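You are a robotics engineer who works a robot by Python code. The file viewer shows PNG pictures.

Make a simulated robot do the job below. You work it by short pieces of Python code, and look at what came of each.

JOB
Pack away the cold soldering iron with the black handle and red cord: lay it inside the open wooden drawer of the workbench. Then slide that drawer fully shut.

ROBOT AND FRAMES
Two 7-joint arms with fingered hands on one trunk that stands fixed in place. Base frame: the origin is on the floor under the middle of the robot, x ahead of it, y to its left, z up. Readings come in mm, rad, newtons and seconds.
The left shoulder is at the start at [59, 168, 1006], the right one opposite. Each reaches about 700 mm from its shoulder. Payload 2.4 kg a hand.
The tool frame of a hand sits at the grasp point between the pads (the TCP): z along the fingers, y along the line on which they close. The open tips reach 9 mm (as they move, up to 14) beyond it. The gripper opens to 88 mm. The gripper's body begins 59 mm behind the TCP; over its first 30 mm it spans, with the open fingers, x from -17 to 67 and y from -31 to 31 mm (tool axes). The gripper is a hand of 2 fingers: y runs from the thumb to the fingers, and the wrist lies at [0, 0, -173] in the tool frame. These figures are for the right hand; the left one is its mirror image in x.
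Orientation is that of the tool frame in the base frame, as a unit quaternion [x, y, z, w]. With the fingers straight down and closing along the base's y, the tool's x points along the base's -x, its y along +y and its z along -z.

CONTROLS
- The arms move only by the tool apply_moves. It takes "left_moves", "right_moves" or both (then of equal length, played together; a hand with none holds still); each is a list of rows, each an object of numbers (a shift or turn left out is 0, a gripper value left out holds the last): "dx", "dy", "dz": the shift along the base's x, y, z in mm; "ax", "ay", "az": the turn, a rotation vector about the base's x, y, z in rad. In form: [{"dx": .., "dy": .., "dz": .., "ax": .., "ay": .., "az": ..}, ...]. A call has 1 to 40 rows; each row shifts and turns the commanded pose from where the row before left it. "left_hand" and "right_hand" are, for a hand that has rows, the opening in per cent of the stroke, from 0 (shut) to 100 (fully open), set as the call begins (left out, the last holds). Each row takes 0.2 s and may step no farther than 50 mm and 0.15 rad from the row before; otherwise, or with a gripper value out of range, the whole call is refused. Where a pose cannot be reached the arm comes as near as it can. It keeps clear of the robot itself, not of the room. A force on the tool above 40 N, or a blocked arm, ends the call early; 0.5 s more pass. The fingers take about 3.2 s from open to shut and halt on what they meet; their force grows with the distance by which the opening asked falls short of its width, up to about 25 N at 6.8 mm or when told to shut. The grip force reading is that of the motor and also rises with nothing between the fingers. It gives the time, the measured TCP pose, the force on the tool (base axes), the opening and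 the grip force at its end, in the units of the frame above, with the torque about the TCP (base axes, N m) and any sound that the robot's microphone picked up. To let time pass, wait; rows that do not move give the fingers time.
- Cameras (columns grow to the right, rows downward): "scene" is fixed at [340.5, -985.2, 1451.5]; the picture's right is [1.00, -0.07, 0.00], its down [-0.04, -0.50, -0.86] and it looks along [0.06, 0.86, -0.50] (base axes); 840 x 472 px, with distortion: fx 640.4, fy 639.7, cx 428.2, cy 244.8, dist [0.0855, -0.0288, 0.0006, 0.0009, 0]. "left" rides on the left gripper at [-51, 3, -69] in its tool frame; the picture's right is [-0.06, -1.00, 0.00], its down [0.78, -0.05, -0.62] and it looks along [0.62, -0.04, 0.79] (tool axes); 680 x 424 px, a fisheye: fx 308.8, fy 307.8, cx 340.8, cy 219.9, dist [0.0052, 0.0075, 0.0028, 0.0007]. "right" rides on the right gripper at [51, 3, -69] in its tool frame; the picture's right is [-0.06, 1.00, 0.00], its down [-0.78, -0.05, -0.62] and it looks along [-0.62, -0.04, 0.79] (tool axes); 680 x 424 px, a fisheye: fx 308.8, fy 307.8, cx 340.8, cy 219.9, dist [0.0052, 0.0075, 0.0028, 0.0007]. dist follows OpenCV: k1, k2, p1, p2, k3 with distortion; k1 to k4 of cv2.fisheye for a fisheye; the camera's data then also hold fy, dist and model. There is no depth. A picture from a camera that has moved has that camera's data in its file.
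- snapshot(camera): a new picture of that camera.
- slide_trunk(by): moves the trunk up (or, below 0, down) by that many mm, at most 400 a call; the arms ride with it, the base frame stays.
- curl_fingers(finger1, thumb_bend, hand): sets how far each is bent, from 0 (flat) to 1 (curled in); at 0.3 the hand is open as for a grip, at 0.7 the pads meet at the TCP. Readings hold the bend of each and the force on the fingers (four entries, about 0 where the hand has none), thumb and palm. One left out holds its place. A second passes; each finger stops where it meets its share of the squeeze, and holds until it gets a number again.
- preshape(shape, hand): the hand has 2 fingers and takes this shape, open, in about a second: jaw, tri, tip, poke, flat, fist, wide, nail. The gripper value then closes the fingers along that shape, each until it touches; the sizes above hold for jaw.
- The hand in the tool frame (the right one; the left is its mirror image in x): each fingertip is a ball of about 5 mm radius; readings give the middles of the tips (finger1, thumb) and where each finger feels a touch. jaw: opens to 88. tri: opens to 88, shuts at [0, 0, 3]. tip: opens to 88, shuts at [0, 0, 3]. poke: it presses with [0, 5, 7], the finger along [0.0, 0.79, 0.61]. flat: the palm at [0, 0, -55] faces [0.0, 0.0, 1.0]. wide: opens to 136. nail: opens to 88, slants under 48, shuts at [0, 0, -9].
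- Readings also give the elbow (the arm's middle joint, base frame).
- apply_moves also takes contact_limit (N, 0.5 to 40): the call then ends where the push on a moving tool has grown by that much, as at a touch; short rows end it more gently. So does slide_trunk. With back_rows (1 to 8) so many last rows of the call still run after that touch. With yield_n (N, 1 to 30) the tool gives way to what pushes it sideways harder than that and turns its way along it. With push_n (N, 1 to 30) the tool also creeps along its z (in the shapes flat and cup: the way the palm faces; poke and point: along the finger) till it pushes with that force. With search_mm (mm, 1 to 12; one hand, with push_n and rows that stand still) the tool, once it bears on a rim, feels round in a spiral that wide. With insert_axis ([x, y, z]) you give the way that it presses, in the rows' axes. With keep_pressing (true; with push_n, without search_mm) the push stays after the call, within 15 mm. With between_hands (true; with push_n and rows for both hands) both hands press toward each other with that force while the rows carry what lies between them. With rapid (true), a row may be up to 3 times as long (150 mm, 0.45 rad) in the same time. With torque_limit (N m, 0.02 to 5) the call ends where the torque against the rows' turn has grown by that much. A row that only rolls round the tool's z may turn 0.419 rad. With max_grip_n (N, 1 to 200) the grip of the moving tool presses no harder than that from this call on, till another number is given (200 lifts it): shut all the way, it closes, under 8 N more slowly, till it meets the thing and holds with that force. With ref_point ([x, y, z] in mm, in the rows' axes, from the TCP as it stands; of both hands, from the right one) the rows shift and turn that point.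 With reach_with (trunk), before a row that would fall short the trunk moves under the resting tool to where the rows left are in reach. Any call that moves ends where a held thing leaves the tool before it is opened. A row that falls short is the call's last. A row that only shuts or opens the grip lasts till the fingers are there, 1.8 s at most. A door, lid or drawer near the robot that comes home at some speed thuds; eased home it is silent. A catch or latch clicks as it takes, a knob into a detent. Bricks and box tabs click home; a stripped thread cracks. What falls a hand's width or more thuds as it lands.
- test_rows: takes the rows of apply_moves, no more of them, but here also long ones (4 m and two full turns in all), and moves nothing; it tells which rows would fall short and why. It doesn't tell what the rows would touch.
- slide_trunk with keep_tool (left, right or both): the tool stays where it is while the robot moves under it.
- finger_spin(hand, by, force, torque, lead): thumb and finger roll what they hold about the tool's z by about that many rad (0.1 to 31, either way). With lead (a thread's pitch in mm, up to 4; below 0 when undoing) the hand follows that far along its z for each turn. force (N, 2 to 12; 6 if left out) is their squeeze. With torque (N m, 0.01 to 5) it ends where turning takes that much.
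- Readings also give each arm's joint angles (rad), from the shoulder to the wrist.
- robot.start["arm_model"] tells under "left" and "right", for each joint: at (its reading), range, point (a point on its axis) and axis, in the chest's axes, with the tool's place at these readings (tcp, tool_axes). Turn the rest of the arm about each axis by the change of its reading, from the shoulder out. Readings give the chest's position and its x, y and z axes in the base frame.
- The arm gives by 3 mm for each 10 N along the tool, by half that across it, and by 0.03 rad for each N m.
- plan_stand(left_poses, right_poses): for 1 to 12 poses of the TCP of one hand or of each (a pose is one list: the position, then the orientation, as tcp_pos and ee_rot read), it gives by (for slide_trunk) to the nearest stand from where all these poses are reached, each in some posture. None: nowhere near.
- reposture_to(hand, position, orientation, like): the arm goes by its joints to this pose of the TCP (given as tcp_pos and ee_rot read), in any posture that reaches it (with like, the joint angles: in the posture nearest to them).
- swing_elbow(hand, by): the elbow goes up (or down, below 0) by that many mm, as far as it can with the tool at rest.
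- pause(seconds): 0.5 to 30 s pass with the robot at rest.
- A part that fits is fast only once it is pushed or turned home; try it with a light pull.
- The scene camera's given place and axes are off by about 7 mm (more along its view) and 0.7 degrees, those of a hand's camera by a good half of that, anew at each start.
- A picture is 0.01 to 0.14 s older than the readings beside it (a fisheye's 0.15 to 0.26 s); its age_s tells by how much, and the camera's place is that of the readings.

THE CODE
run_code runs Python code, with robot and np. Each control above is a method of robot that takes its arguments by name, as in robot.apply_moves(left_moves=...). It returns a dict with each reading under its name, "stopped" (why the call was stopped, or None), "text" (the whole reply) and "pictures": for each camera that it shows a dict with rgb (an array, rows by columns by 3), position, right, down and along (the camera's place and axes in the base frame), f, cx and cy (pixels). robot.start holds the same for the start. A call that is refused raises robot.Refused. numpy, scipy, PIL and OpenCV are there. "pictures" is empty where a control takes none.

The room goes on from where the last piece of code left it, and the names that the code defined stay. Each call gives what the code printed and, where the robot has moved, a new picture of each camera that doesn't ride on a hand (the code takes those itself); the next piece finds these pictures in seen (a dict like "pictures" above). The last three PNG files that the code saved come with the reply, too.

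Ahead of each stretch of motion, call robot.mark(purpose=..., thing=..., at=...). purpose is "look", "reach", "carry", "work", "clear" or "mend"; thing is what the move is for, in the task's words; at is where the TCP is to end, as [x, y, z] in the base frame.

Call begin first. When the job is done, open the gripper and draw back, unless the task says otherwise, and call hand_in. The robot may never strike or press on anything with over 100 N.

Request:
begin()

```text
The code runs in /workdir/runs/start0.
time_s: 0.0
left_tcp_pos: [358.2, 24.9, 1100.6]
left_ee_rot: [0.0, 1.0, 0.001, 0.0]
left_wrist_force: [0.4, -0.5, -0.3]
left_torque: [0.0, 0.01, 0.01]
left_grip_width: 87.8
left_grip_force: 0.1
left_shape: jaw
left_bend: [0.3, 0.3]
left_finger forces: [0.0, 0.0, 0.0, 0.0, 0.0, 0.0]
left_fingertips: [[0.4, 49.8, 2.0], [-0.3, -50.2, 2.6]]
left_joint angles: [2.3, 0.339, -1.328, 1.473, 2.117, -2.009, 2.897]
left_elbow: [276.1, 235.4, 1154.6]
right_tcp_pos: [374.2, -313.9, 1157.9]
right_ee_rot: [-0.001, 1.0, 0.0, -0.001]
right_wrist_force: [-0.5, -0.4, -0.5]
right_torque: [-0.03, 0.02, -0.04]
right_grip_width: 88.1
right_grip_force: 0.0
right_shape: jaw
right_bend: [0.3, 0.3]
right_finger forces: [0.1, 0.0, 0.0, 0.0, 0.1, 0.1]
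right_fingertips: [[0.7, 47.9, 4.6], [-0.2, -48.5, 3.0]]
right_joint angles: [2.972, 0.668, -2.501, 1.087, 2.318, -2.011, -1.431]
right_elbow: [152.8, -323.3, 1208.1]
trunk travel left (down, up): [-238.0, 612.0]
chest position: [43.5, -0.3, 1008.7]
chest axes: [[0.9872, 0.0005, -0.1594], [-0.0004, 1.0, 0.0009], [0.1594, -0.0008, 0.9872]]
at 0 s; pictures: scene
```

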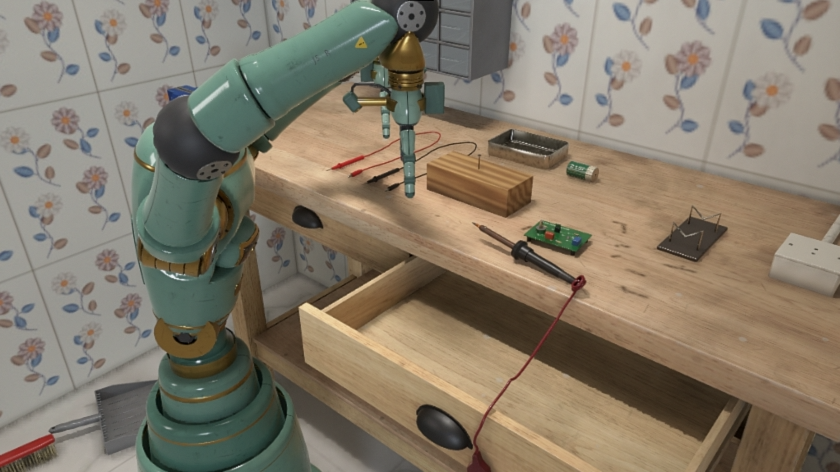

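```python
import cv2, json
from PIL import Image
print(robot.start.keys())
print(robot.start['arm_model'])
pics={}
for c in ['scene','left','right']:
    r=robot.snapshot(camera=c)
    p=r['pictures'][c]; pics[c]=p
    print(c,{k:v for k,v in p.items() if k!='rgb'})
    im=Image.fromarray(p['rgb']); im=im.resize((im.width*2,im.height*2),Image.LANCZOS); im.save(f'{c}0.png')
```

```text
dict_keys(['stopped', 'text', 'time_s', 'left_tcp_pos', 'left_ee_rot', 'left_wrist_force', 'left_torque', 'left_grip_width', 'left_grip_force', 'left_shape', 'left_bend', 'left_finger forces', 'left_fingertips', 'left_joint angles', 'left_elbow', 'right_tcp_pos', 'right_ee_rot', 'right_wrist_force', 'right_torque', 'right_grip_width', 'right_grip_force', 'right_shape', 'right_bend', 'right_finger forces', 'right_fingertips', 'right_joint angles', 'right_elbow', 'trunk travel left (down, up)', 'chest position', 'chest axes', 'pictures', 'arm_model'])
{'left': {'at': [2.30122, 0.33929, -1.32872, 1.47271, 2.11726, -2.00922, 2.89742], 'range': [[-1.15192, 2.96706], [-0.40143, 2.56563], [-2.56563, 2.56563], [0.03491, 2.51327], [-2.86234, 2.86234], [-2.00713, 2.00713], [-3.00197, 3.00197]], 'point': [[16.3, 104.6, -0.1], [16.3, 168.7, -0.2], [73.1, 195.7, 51.0], [207.8, 233.7, 181.4], [238.5, 175.1, 234.0], [263.5, 26.1, 311.2], [272.5, 26.0, 256.9]], 'axis': [[-0.0001, -1.0, 0.0009], [-0.6699, 0.0007, 0.7425], [-0.7002, -0.3333, -0.6314], [0.7095, -0.2267, -0.6672], [-0.1474, 0.8781, -0.4552], [-0.9574, -0.2422, -0.1571], [-0.1621, 0.0008, 0.9868]], 'slides': [False, False, False, False, False, False, False], 'tcp': [291.6, 26.0, 140.4], 'tool_axes': [[-0.9868, -0.0004, -0.1621], [-0.0003, 1.0, -0.0008], [0.1621, -0.0008, -0.9868]]}, 'right': {'at': [2.97177, 0.66881, -2.50175, 1.08786, 2.31797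, -2.01149, -1.431], 'range': [[-1.15192, 2.96706], [-0.40143, 2.56563], [-2.56563, 2.56563], [0.03491, 2.51327], [-2.86234, 2.86234], [-2.00713, 2.00713], [-3.00197, 3.00197]], 'point': [[16.3, -102.8, 0.1], [16.3, -166.9, 0.1], [26.8, -217.2, 62.9], [74.7, -321.5, 215.9], [132.1, -332.4, 276.9], [270.4, -310.8, 372.8], [279.3, -310.9, 318.5]], 'axis': [[-0.0001, -1.0, 0.0009], [0.9862, -0.0003, -0.1653], [0.1296, -0.6194, 0.7743], [-0.5066, 0.6299, 0.5887], [0.8151, 0.1272, 0.5652], [0.138, -0.9901, 0.0239], [0.1612, -0.0014, -0.9869]], 'slides': [False, False, False, False, False, False, False], 'tcp': [298.4, -311.1, 202.0], 'tool_axes': [[-0.9869, -0.0006, -0.1612], [-0.0004, 1.0, -0.0014], [0.1612, -0.0014, -0.9869]]}}
scene {'position': array([ 340.5, -985.2, 1451.5]), 'right': array([ 0.9973, -0.0734,  0.    ]), 'down': array([-0.037 , -0.5023, -0.8639]), 'along': array([ 0.0634,  0.8616, -0.5036]), 'f': 640.4, 'cx': 428.2, 'cy': 244.8, 'fy': 639.7, 'dist': array([ 0.0855, -0.0288,  0.0006,  0.0009,  0.    ]), 'model': 'radial', 'age_s': 0.096}
left {'position': array([ 407.8,   26.9, 1168.6]), 'right': array([ 0.0637, -0.9979, -0.0019]), 'down': array([-0.7824, -0.0511,  0.6207]), 'along': array([-0.6195, -0.0381, -0.784 ]), 'f': 308.8, 'cx': 340.8, 'cy': 219.9, 'fy': 307.8, 'dist': array([0.0052, 0.0075, 0.0028, 0.0007]), 'model': 'fisheye', 'age_s': 0.235}
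right {'position': array([ 322.5, -310.3, 1226.7]), 'right': array([6.32e-02, 9.98e-01, 4.00e-04]), 'down': array([ 0.7846, -0.0499,  0.6179]), 'along': array([ 0.6167, -0.0387, -0.7862]), 'f': 308.8, 'cx': 340.8, 'cy': 219.9, 'fy': 307.8, 'dist': array([0.0052, 0.0075, 0.0028, 0.0007]), 'model': 'fisheye', 'age_s': 0.193}
at 0 s; pictures: scene0.png, left0.png, right0.png
```

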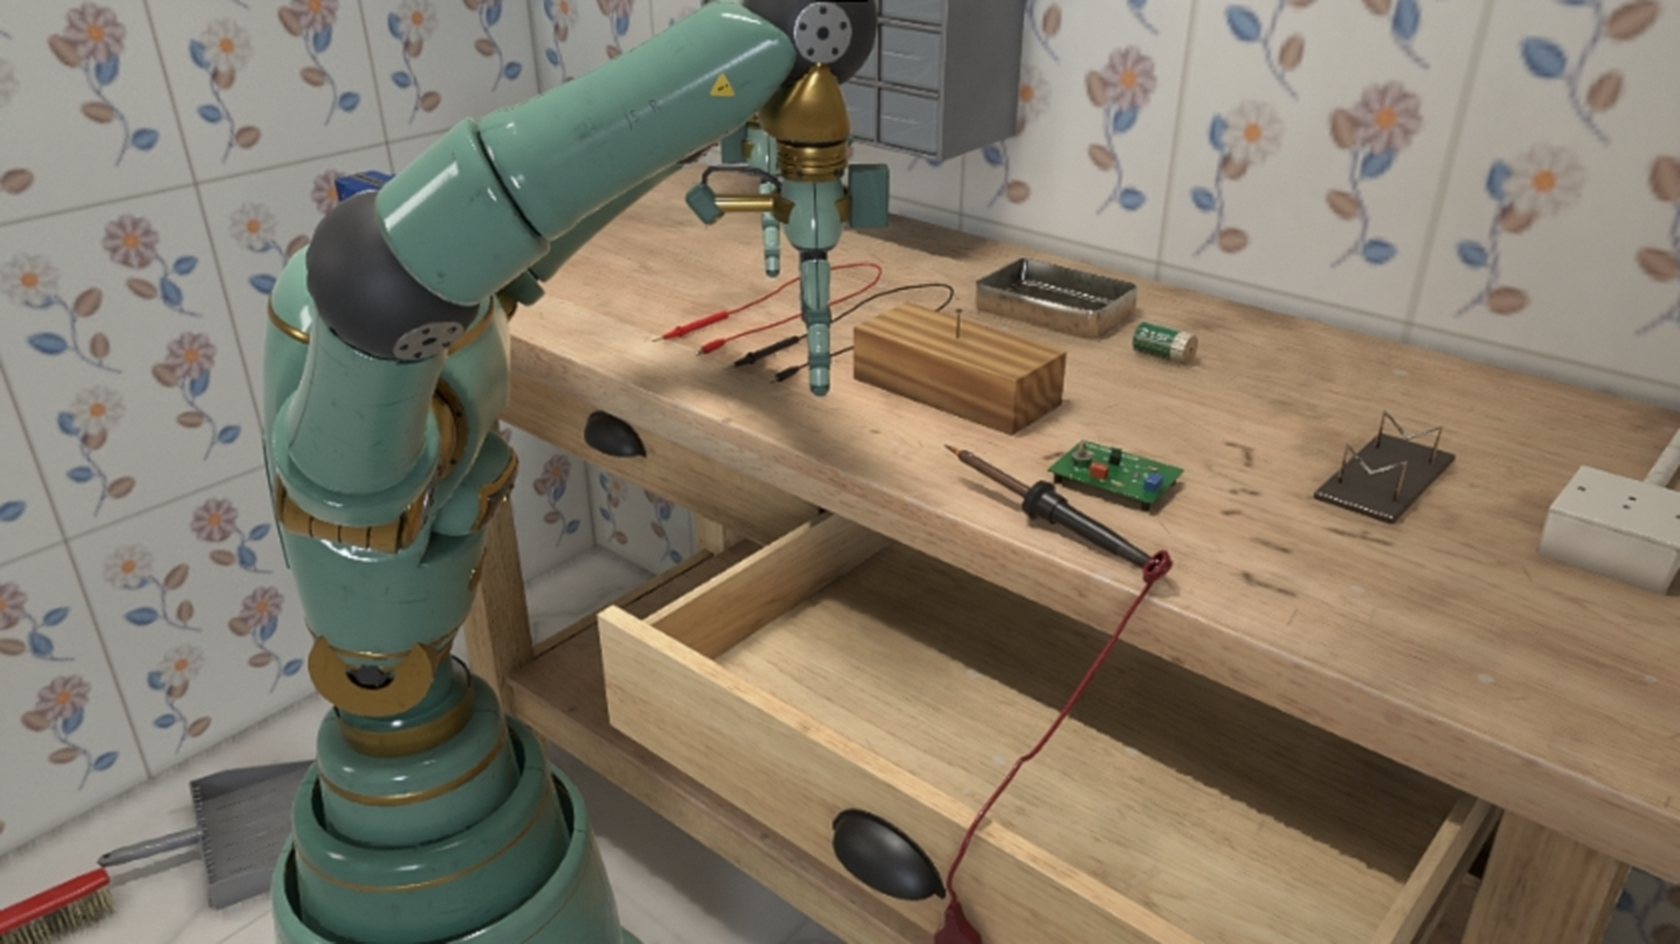

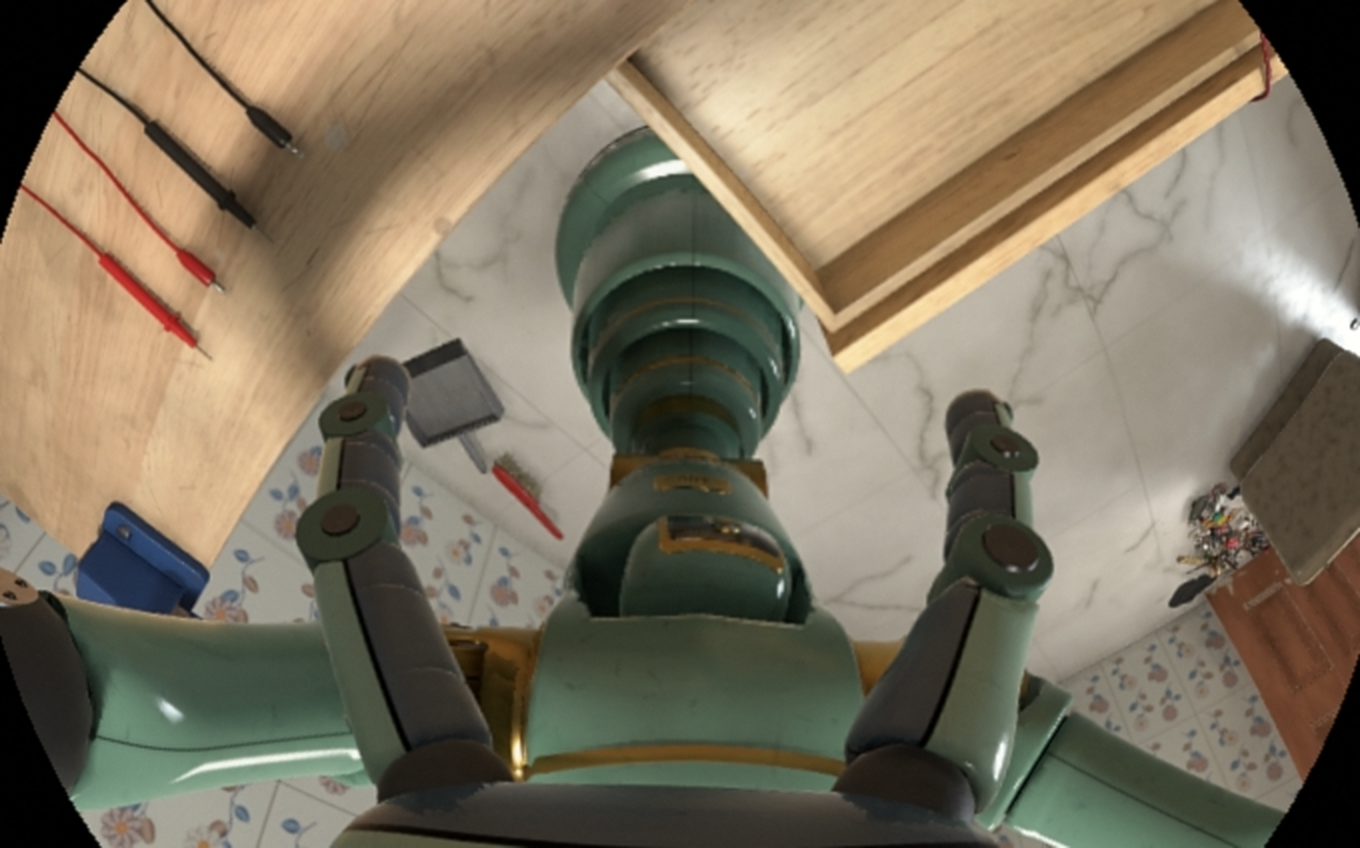

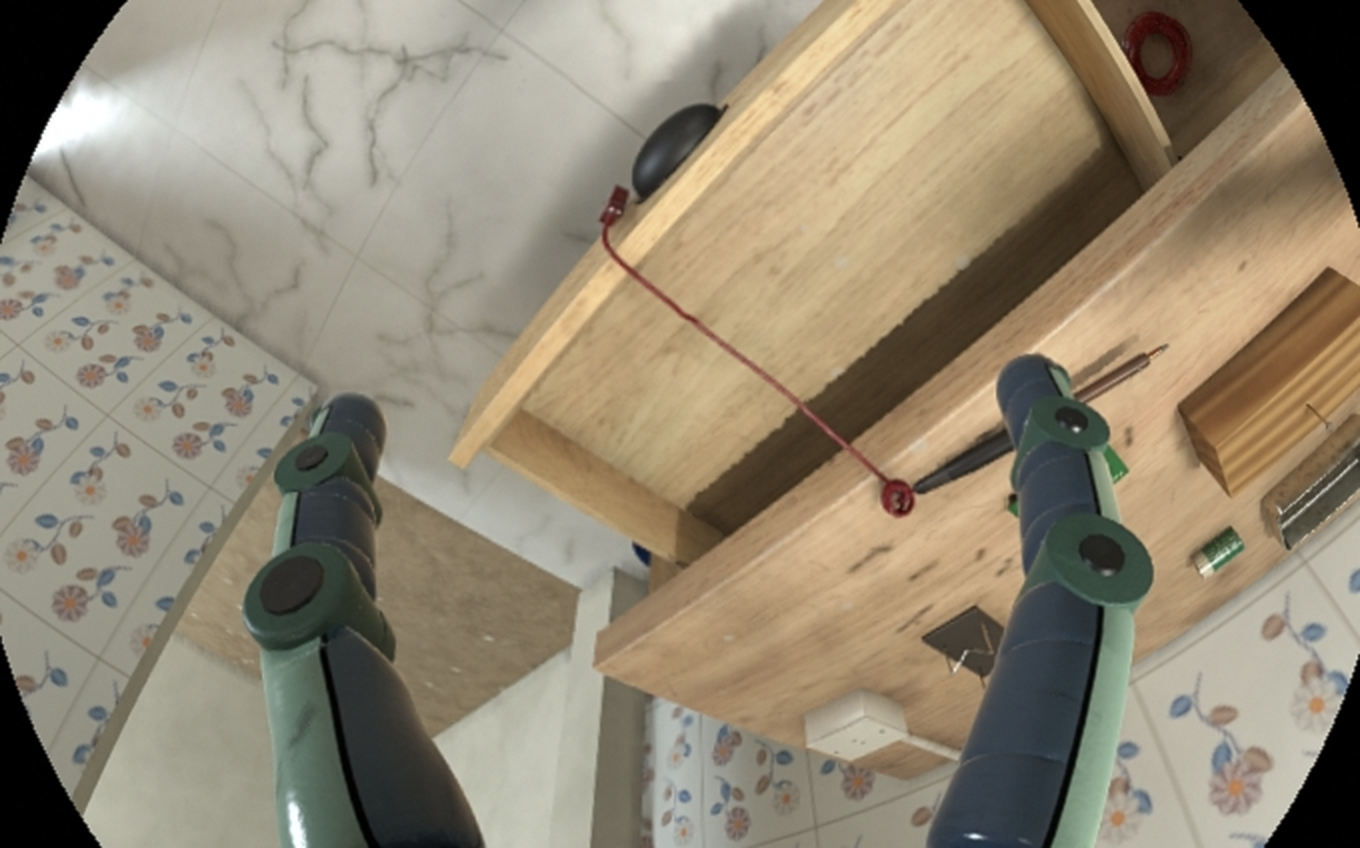

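```python
from scipy.spatial.transform import Rotation as Rot
def K(p): return np.array([[p['f'],0,p['cx']],[0,p['fy'],p['cy']],[0,0,1.]])
def Rm(p): return np.array([p['right'],p['down'],p['along']]).T
def ray(p,u,v):
    pt=np.array([[[u,v]]],float)
    if p['model']=='fisheye':
        x=(u-p['cx'])/p['f']; y=(v-p['cy'])/p['fy']; td=np.hypot(x,y); th=td; k=p['dist']
        for _ in range(30): th=td/(1+k[0]*th**2+k[1]*th**4+k[2]*th**6+k[3]*th**8)
        d=np.array([x/td*np.sin(th),y/td*np.sin(th),np.cos(th)])
    else:
        n=cv2.undistortPoints(pt,K(p),np.array(p['dist']))[0,0]; d=np.array([n[0],n[1],1.])
    d=Rm(p)@d
    return np.array(p['position'],float),d/np.linalg.norm(d)
def proj(p,X):
    c=Rm(p).T@(np.array(X,float)-p['position'])
    if p['model']=='fisheye':
        r=np.hypot(c[0],c[1]); th=np.arctan2(r,c[2]);k=p['dist']; td=th*(1+k[0]*th**2+k[1]*th**4+k[2]*th**6+k[3]*th**8)
        return np.array([p['cx']+p['f']*td*c[0]/r,p['cy']+p['fy']*td*c[1]/r])
    return cv2.projectPoints(c[None],np.zeros(3),np.zeros(3),K(p),np.array(p['dist']))[0][0,0]
def tri(*obs):
    A=np.zeros((3,3));b=np.zeros(3);rs=[]
    for p,u,v in obs:
        o,d=ray(p,u,v);M=np.eye(3)-np.outer(d,d);A+=M;b+=M@o;rs.append((o,M))
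    X=np.linalg.solve(A,b)
    return X.round(1),[round(float(np.linalg.norm(M@(X-o))),1) for o,M in rs]
def onz(p,u,v,z):
    o,d=ray(p,u,v); return (o+d*(z-o[2])/d[2]).round(1)
def crop(p,x0,y0,x1,y1,s,name,pts=None,step=20):
    im=cv2.resize(p['rgb'][y0:y1,x0:x1],None,fx=s,fy=s,interpolation=cv2.INTER_CUBIC).copy()
    for x in range((x0+step-1)//step*step,x1,step):
        X=int((x-x0+.5)*s); cv2.line(im,(X,0),(X,8),(0,0,255),1); cv2.putText(im,str(x),(X-12,20),0,0.4,(0,0,255),1)
    for y in range((y0+step-1)//step*step,y1,step):
        Y=int((y-y0+.5)*s); cv2.line(im,(0,Y),(8,Y),(0,0,255),1); cv2.putText(im,str(y),(10,Y+4),0,0.4,(0,0,255),1)
    if pts is not None:
        for X in pts:
            u,v=proj(p,X); cv2.circle(im,(int((u-x0+.5)*s),int((v-y0+.5)*s)),3,(0,255,255),-1)
    Image.fromarray(im).save(name)
S0,L0,R0=pics['scene'],pics['left'],pics['right']
crop(S0,460,200,620,320,8,'a.png',step=10)
crop(R0,420,150,600,280,7,'b.png',step=10)
crop(R0,270,30,400,170,7,'c.png',step=10)
```

```text
at 0 s; pictures: a.png, b.png, c.png
```

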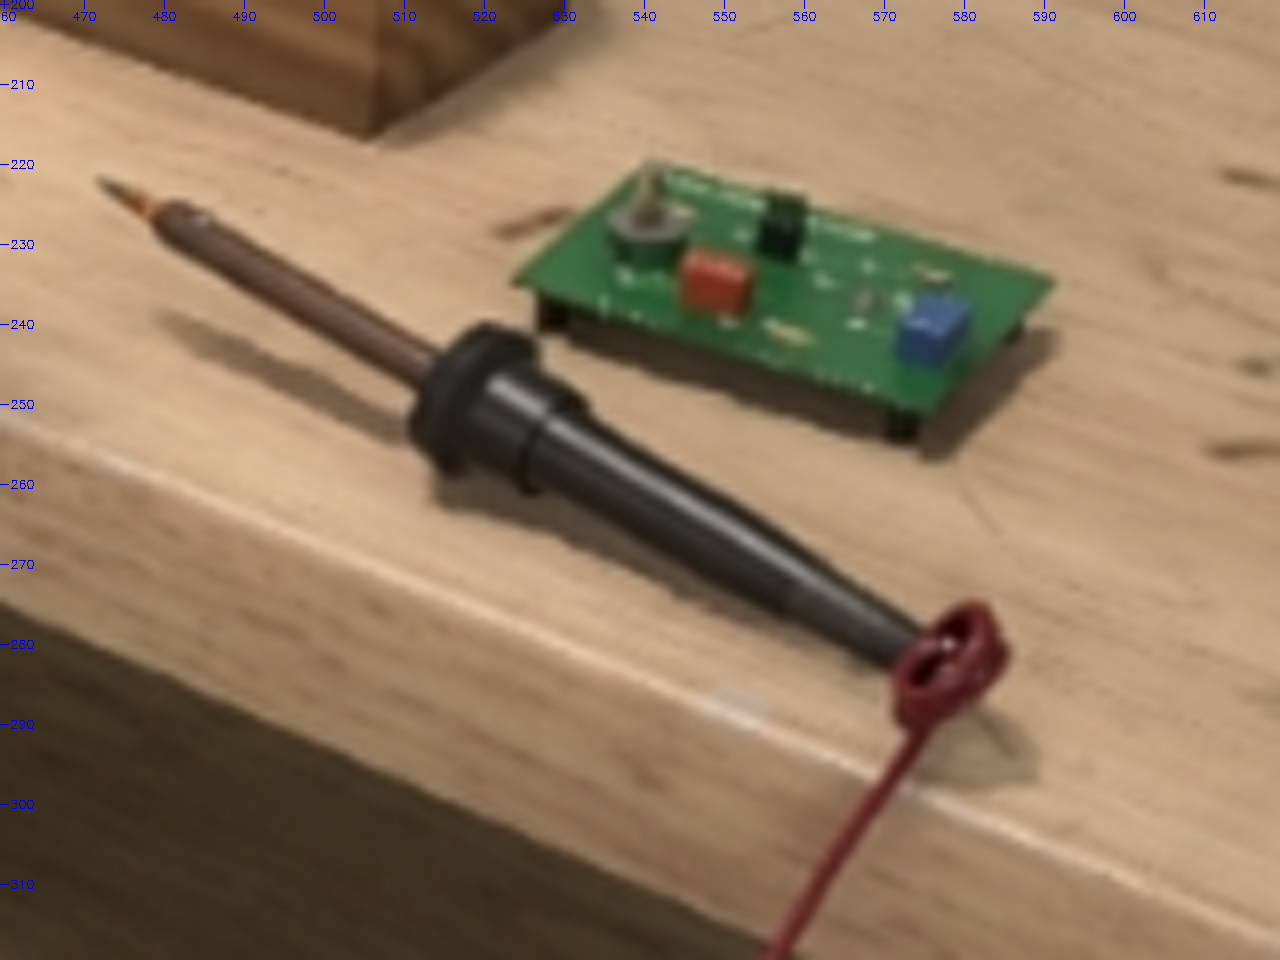

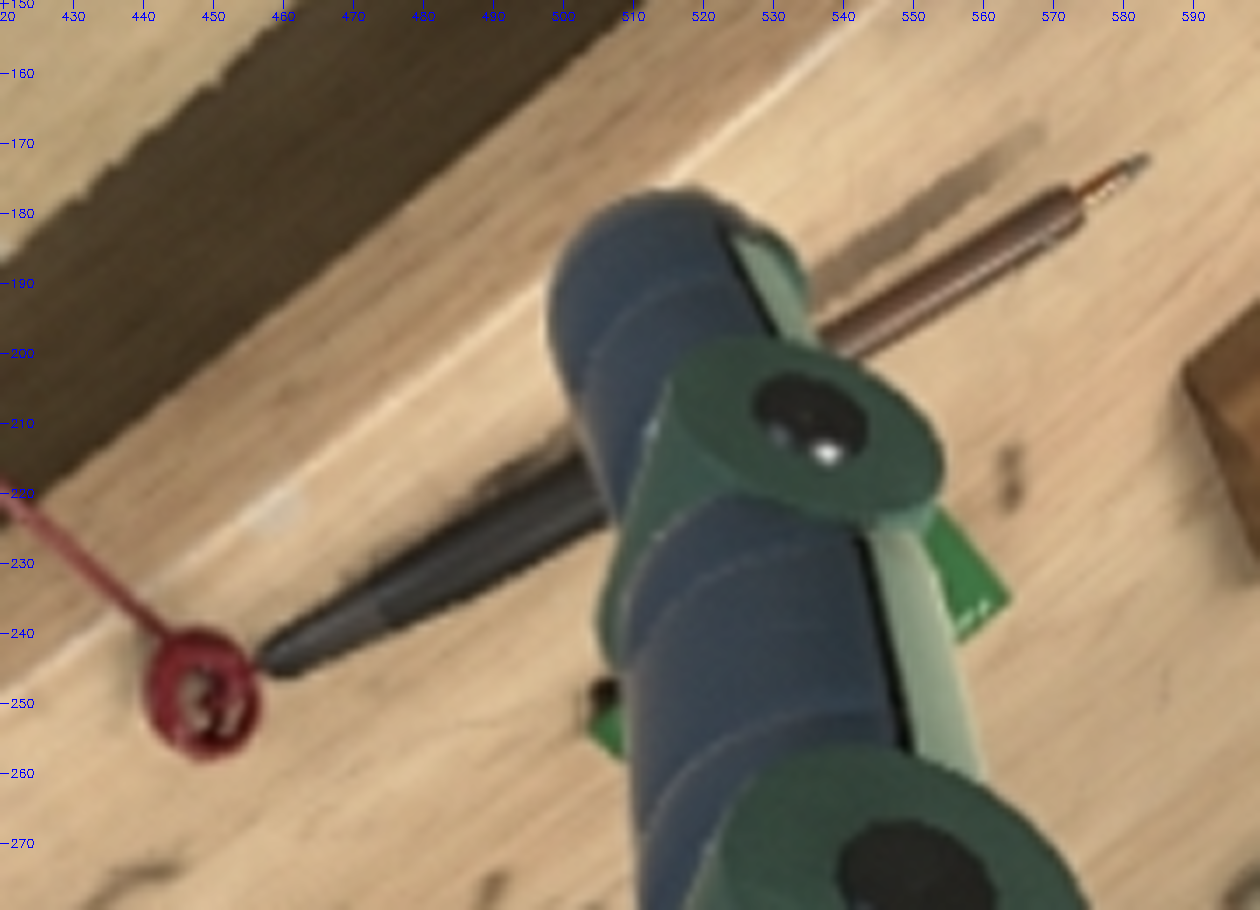

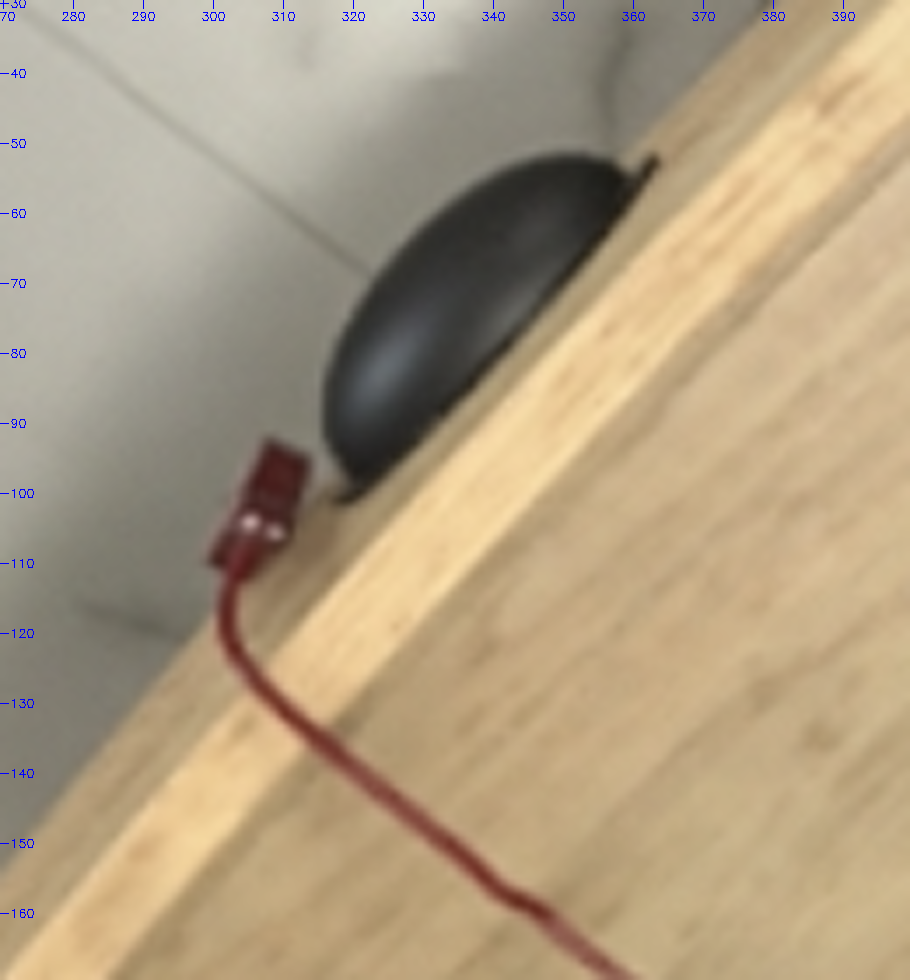

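```python
crop(S0,280,240,440,380,7,'a.png',step=10)
crop(S0,400,360,560,472,7,'b.png',step=10)
crop(L0,290,10,480,200,5,'c.png',step=10)
```

```text
at 0 s; pictures: a.png, b.png, c.png
```

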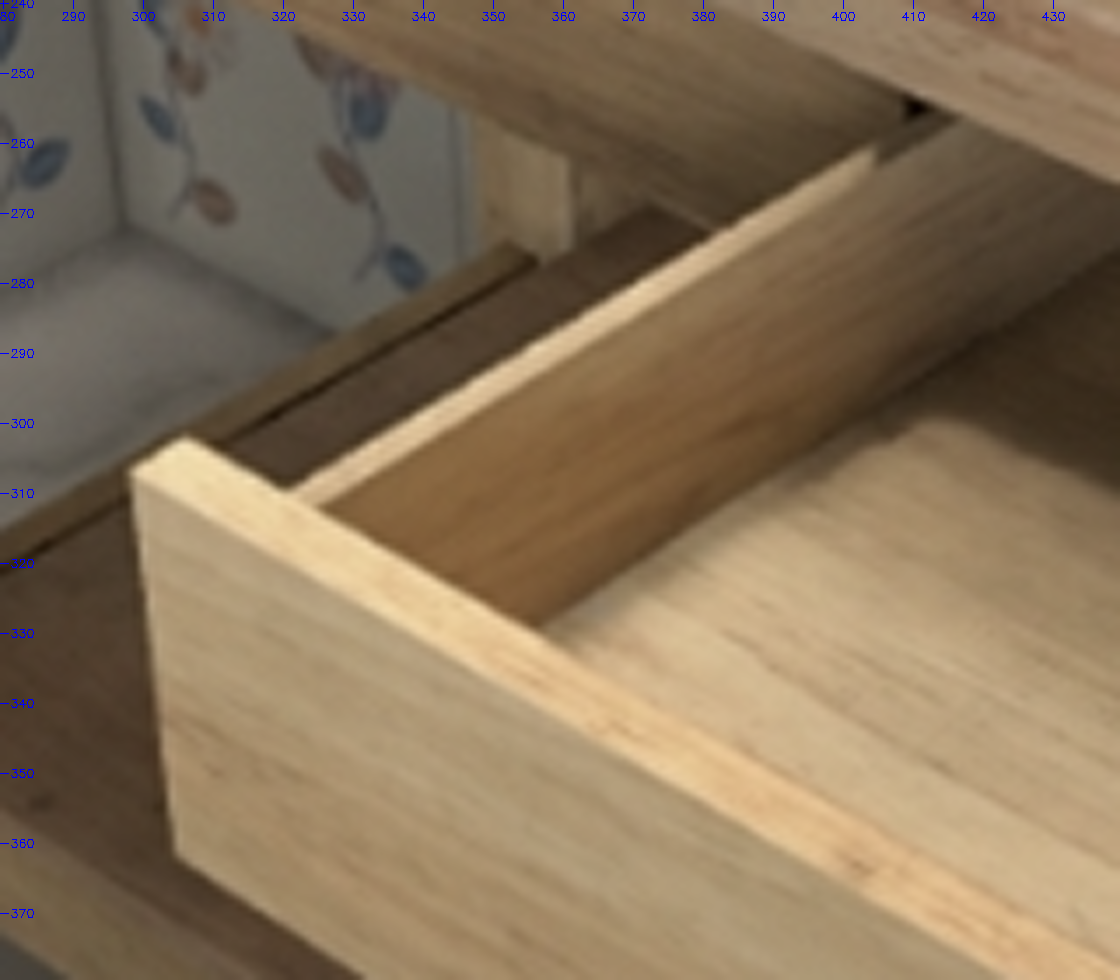

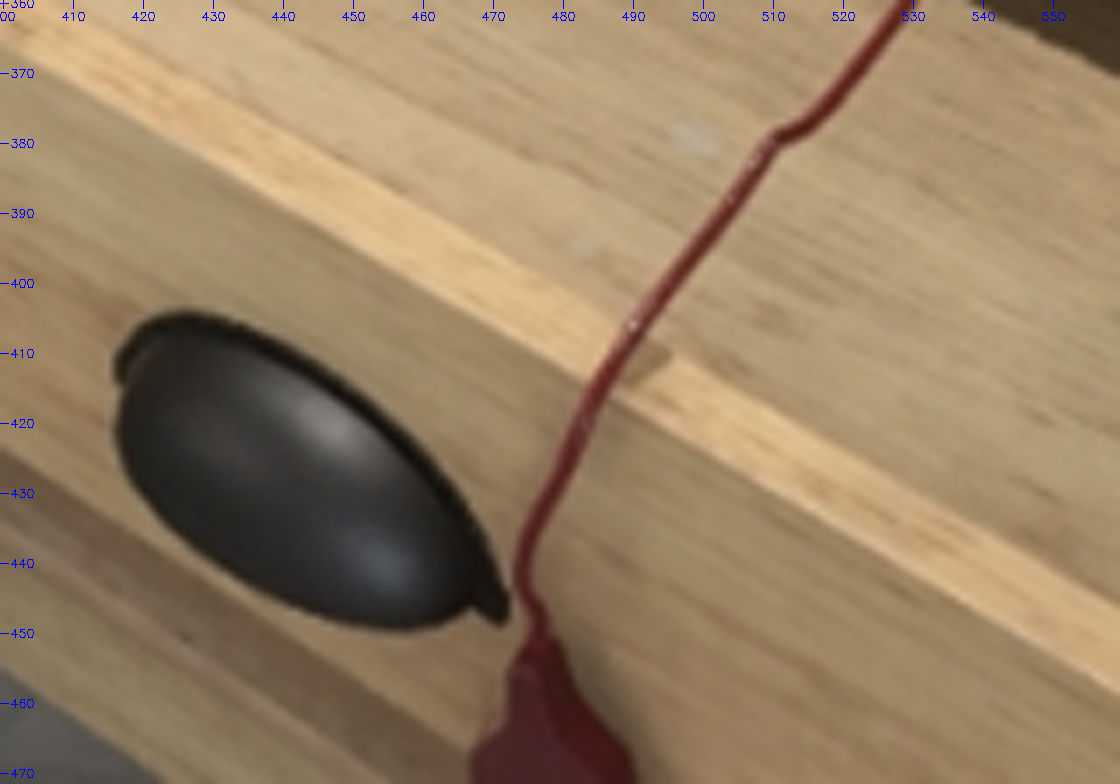

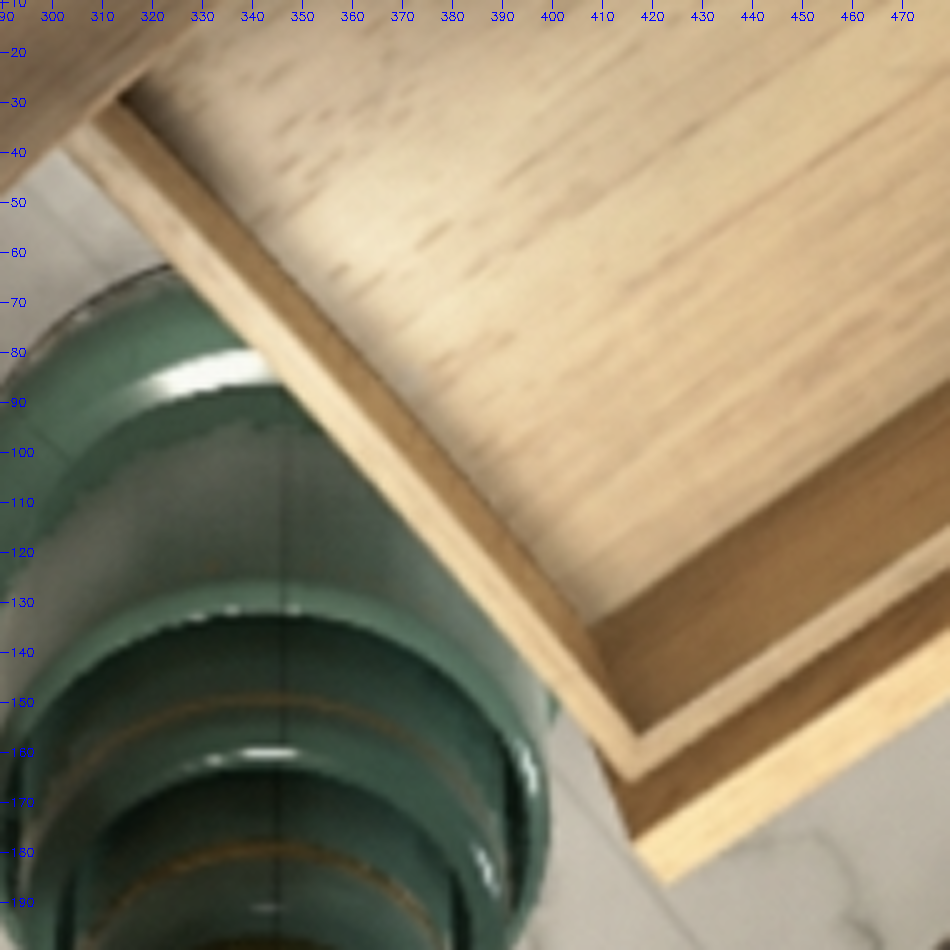

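```python
crop(S0,660,360,840,472,6,'a.png',step=10)
crop(R0,210,180,390,350,6,'b.png',step=10)
crop(R0,490,0,660,130,6,'c.png',step=10)
```

```text
at 0 s; pictures: a.png, b.png, c.png
```

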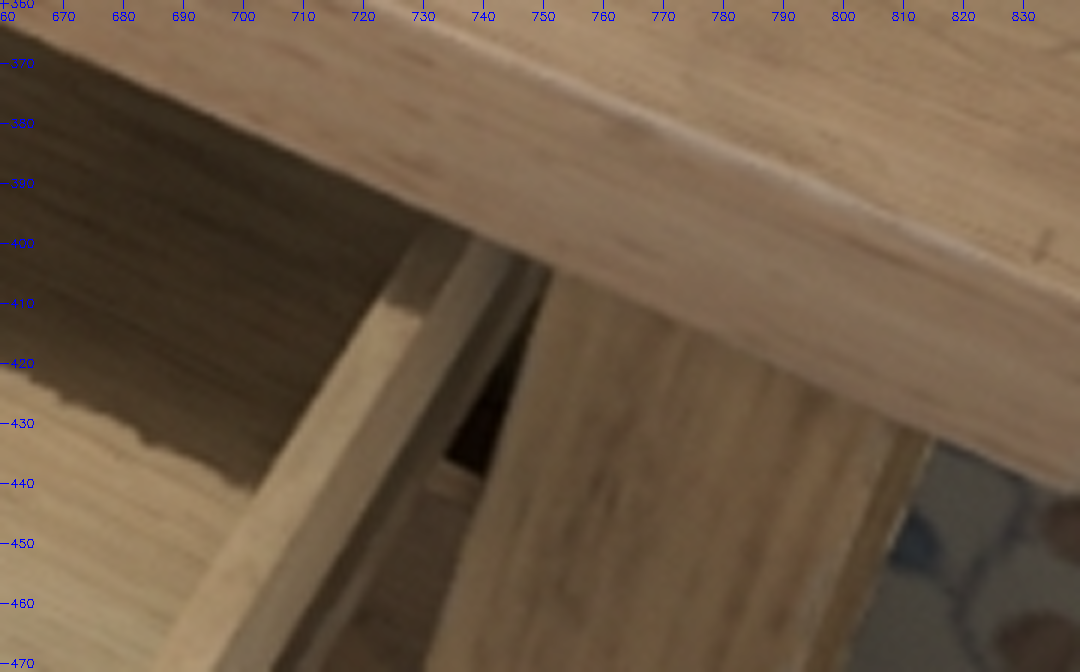

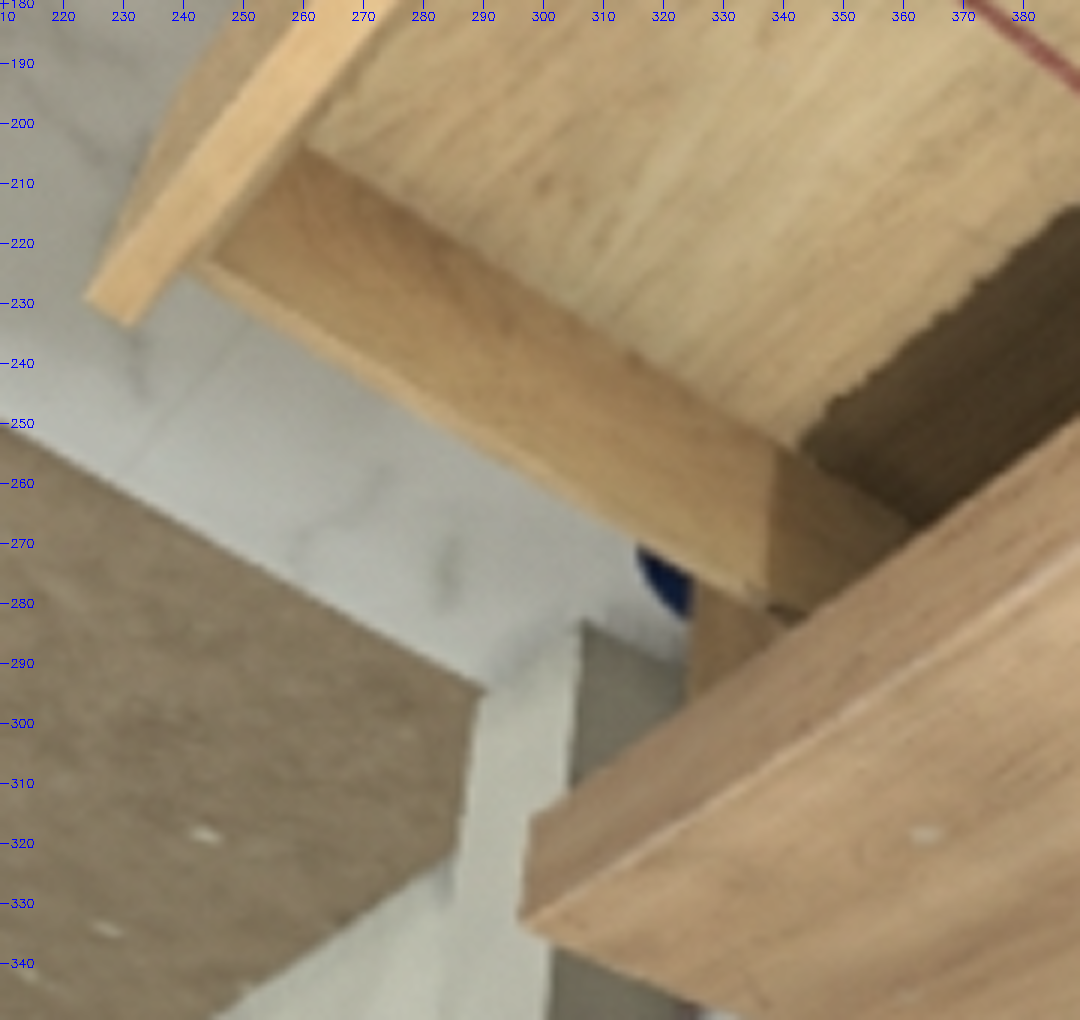

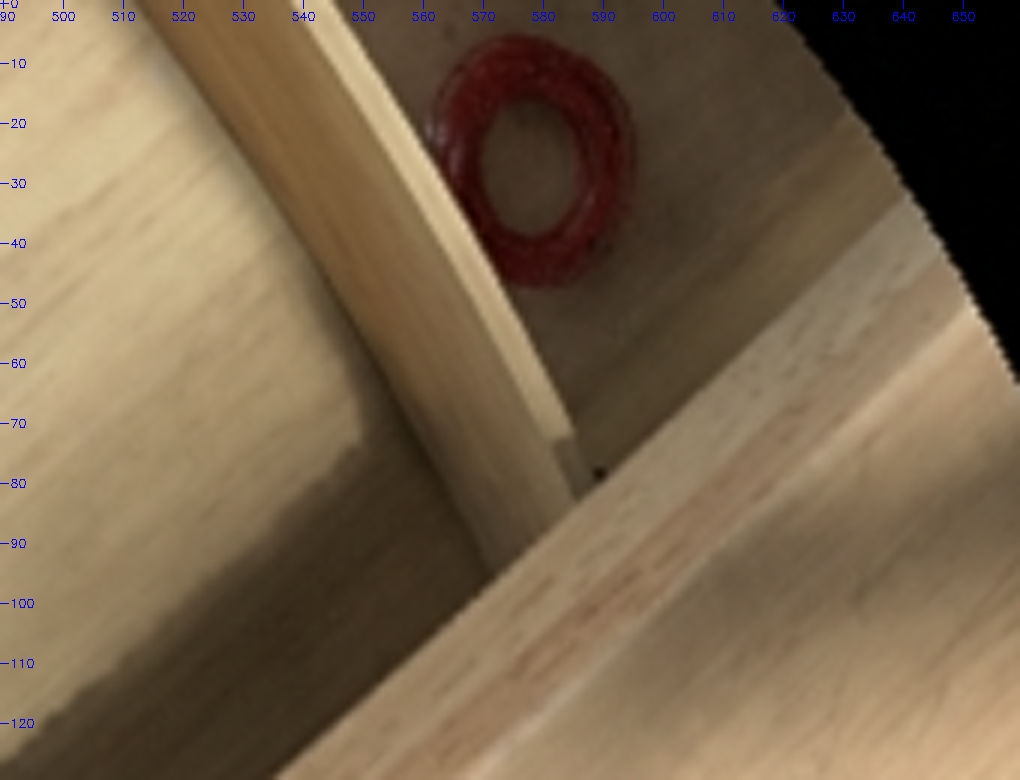

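```python
np.set_printoptions(suppress=True,precision=3)
T={}
T['tip']=tri((S0,471.7,222),(R0,583.7,172))
T['barrel_end']=tri((S0,480,226.7),(R0,573,178.7))
T['handle_end']=tri((S0,574,281.5),(R0,457,244))
T['boot']=tri((S0,559.5,273.5),(R0,474,236))
T['coil']=tri((S0,578.2,282.5),(R0,448.5,248.5))
T['spot']=tri((S0,551,287.5),(R0,459,222.8))
T['block']=tri((S0,505.5,217),(R0,600,232))
T['kink']=tri((S0,510.5,379),(R0,342,157))
T['cordedge']=tri((S0,486,412),(R0,306,126))
T['plugtop']=tri((S0,476.5,451),(R0,303.5,109))
T['pullR']=tri((S0,471.5,448.5),(R0,318,101))
T['pullL']=tri((S0,416,414),(R0,363,52))
T['frontL_out']=tri((S0,298,306.7),(L0,423.3,186.7))
T['frontL_in']=tri((S0,306,302),(L0,416,178))
T['shadowL']=tri((S0,404.5,261.5),(R0,583.3,72.3))
T['shadowR']=tri((S0,727,411),(R0,337,280.5))
T['spotfloor']=tri((S0,498.5,379.3),(R0,420.5,131.5))
T['spotfloor2']=tri((S0,486,337),(R0,481.5,130.5))
T['probe_red']=tri((S0,331.7,168.5),(L0,98,173.5))
T['probe_blk']=tri((S0,367.5,182),(L0,126.5,112.5))
T['clip_blk']=tri((S0,388.7,189),(L0,143.5,71.5))
T['pcbfar']=tri((S0,541,219.5),(R0,564,235))
T['pcbnear']=tri((S0,575,251),(R0,503.5,253))
T['gap']=tri((S0,410,255),(R0,589.3,78.3))
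for k,v in T.items(): print(k,v)
```

```text
tip (array([496.4,  18. , 914.1]), [6.1, 6.1])
barrel_end (array([509.2,   3.6, 911.8]), [6.0, 6.0])
handle_end (array([ 635.7, -154.1,  893.4]), [5.3, 5.3])
boot (array([ 619.2, -130. ,  894.6]), [6.2, 6.2])
coil (array([ 636.7, -169.8,  901.5]), [4.8, 4.8])
spot (array([ 600.4, -154.7,  884.4]), [5.9, 5.9])
block (array([567. ,  47.8, 934.9]), [31.8, 31.8])
kink (array([ 506.7, -321.2,  846.6]), [4.3, 4.3])
cordedge (array([ 465.1, -366.7,  831.5]), [2.7, 2.7])
plugtop (array([ 455.9, -376.1,  771.5]), [5.5, 5.5])
pullR (array([ 451.6, -354.6,  752.3]), [4.4, 4.4])
pullL (array([ 378.2, -281.3,  748.8]), [4.4, 4.4])
frontL_out (array([192.1, -98.2, 820.2]), [4.6, 4.6])
frontL_in (array([204.3, -85.2, 819.8]), [4.9, 4.9])
shadowL (array([376.4,  82.6, 792.7]), [4.1, 4.1])
shadowR (array([ 804.5, -350.8,  803.9]), [7.1, 7.1])
spotfloor (array([ 521.8, -183.8,  722.4]), [6.1, 6.1])
spotfloor2 (array([520.2, -64.4, 717.2]), [6.9, 6.9])
probe_red (array([226.8, 350.4, 873.1]), [5.6, 5.6])
probe_blk (array([309. , 265.6, 877.4]), [6.6, 6.6])
clip_blk (array([353.6, 230.1, 877.6]), [6.4, 6.4])
pcbfar (array([627.7,  45. , 900.5]), [6.1, 6.1])
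pcbnear (array([660.6, -66.7, 897.1]), [5.5, 5.5])
gap (array([385.7,  92.9, 800.2]), [1.8, 1.8])
at 0 s; pictures: none, as the robot has not moved
```

```python
st=robot.start
def toolpts(r,h,pts):
    return np.array(r[h+'_tcp_pos'])+Rot.from_quat(r[h+'_ee_rot']).apply(np.array(pts,float))
tipsR=toolpts(st,'right',st['right_fingertips']); tipsL=toolpts(st,'left',st['left_fingertips'])
wr=toolpts(st,'right',[[0,0,-173]])
print([proj(S0,x) for x in list(tipsR)+list(tipsL)+list(wr)])
print([proj(R0,x) for x in tipsR],[proj(L0,x) for x in tipsL])
crop(S0,335,0,465,210,5,'a.png',pts=list(tipsR)+list(tipsL)+list(wr),step=10)
crop(R0,110,150,590,340,3,'b.png',pts=tipsR)
crop(L0,110,150,590,340,3,'c.png',pts=tipsL)
```

```text
[array([411.609, 157.788]), array([417.204, 190.991]), array([392.593, 110.629]), array([394.719, 131.781]), array([412.819,   8.719])]
[array([494.249, 195.274]), array([188.029, 216.858])] [array([172.77 , 197.758]), array([498.225, 211.446])]
at 0 s; pictures: a.png, b.png, c.png
```

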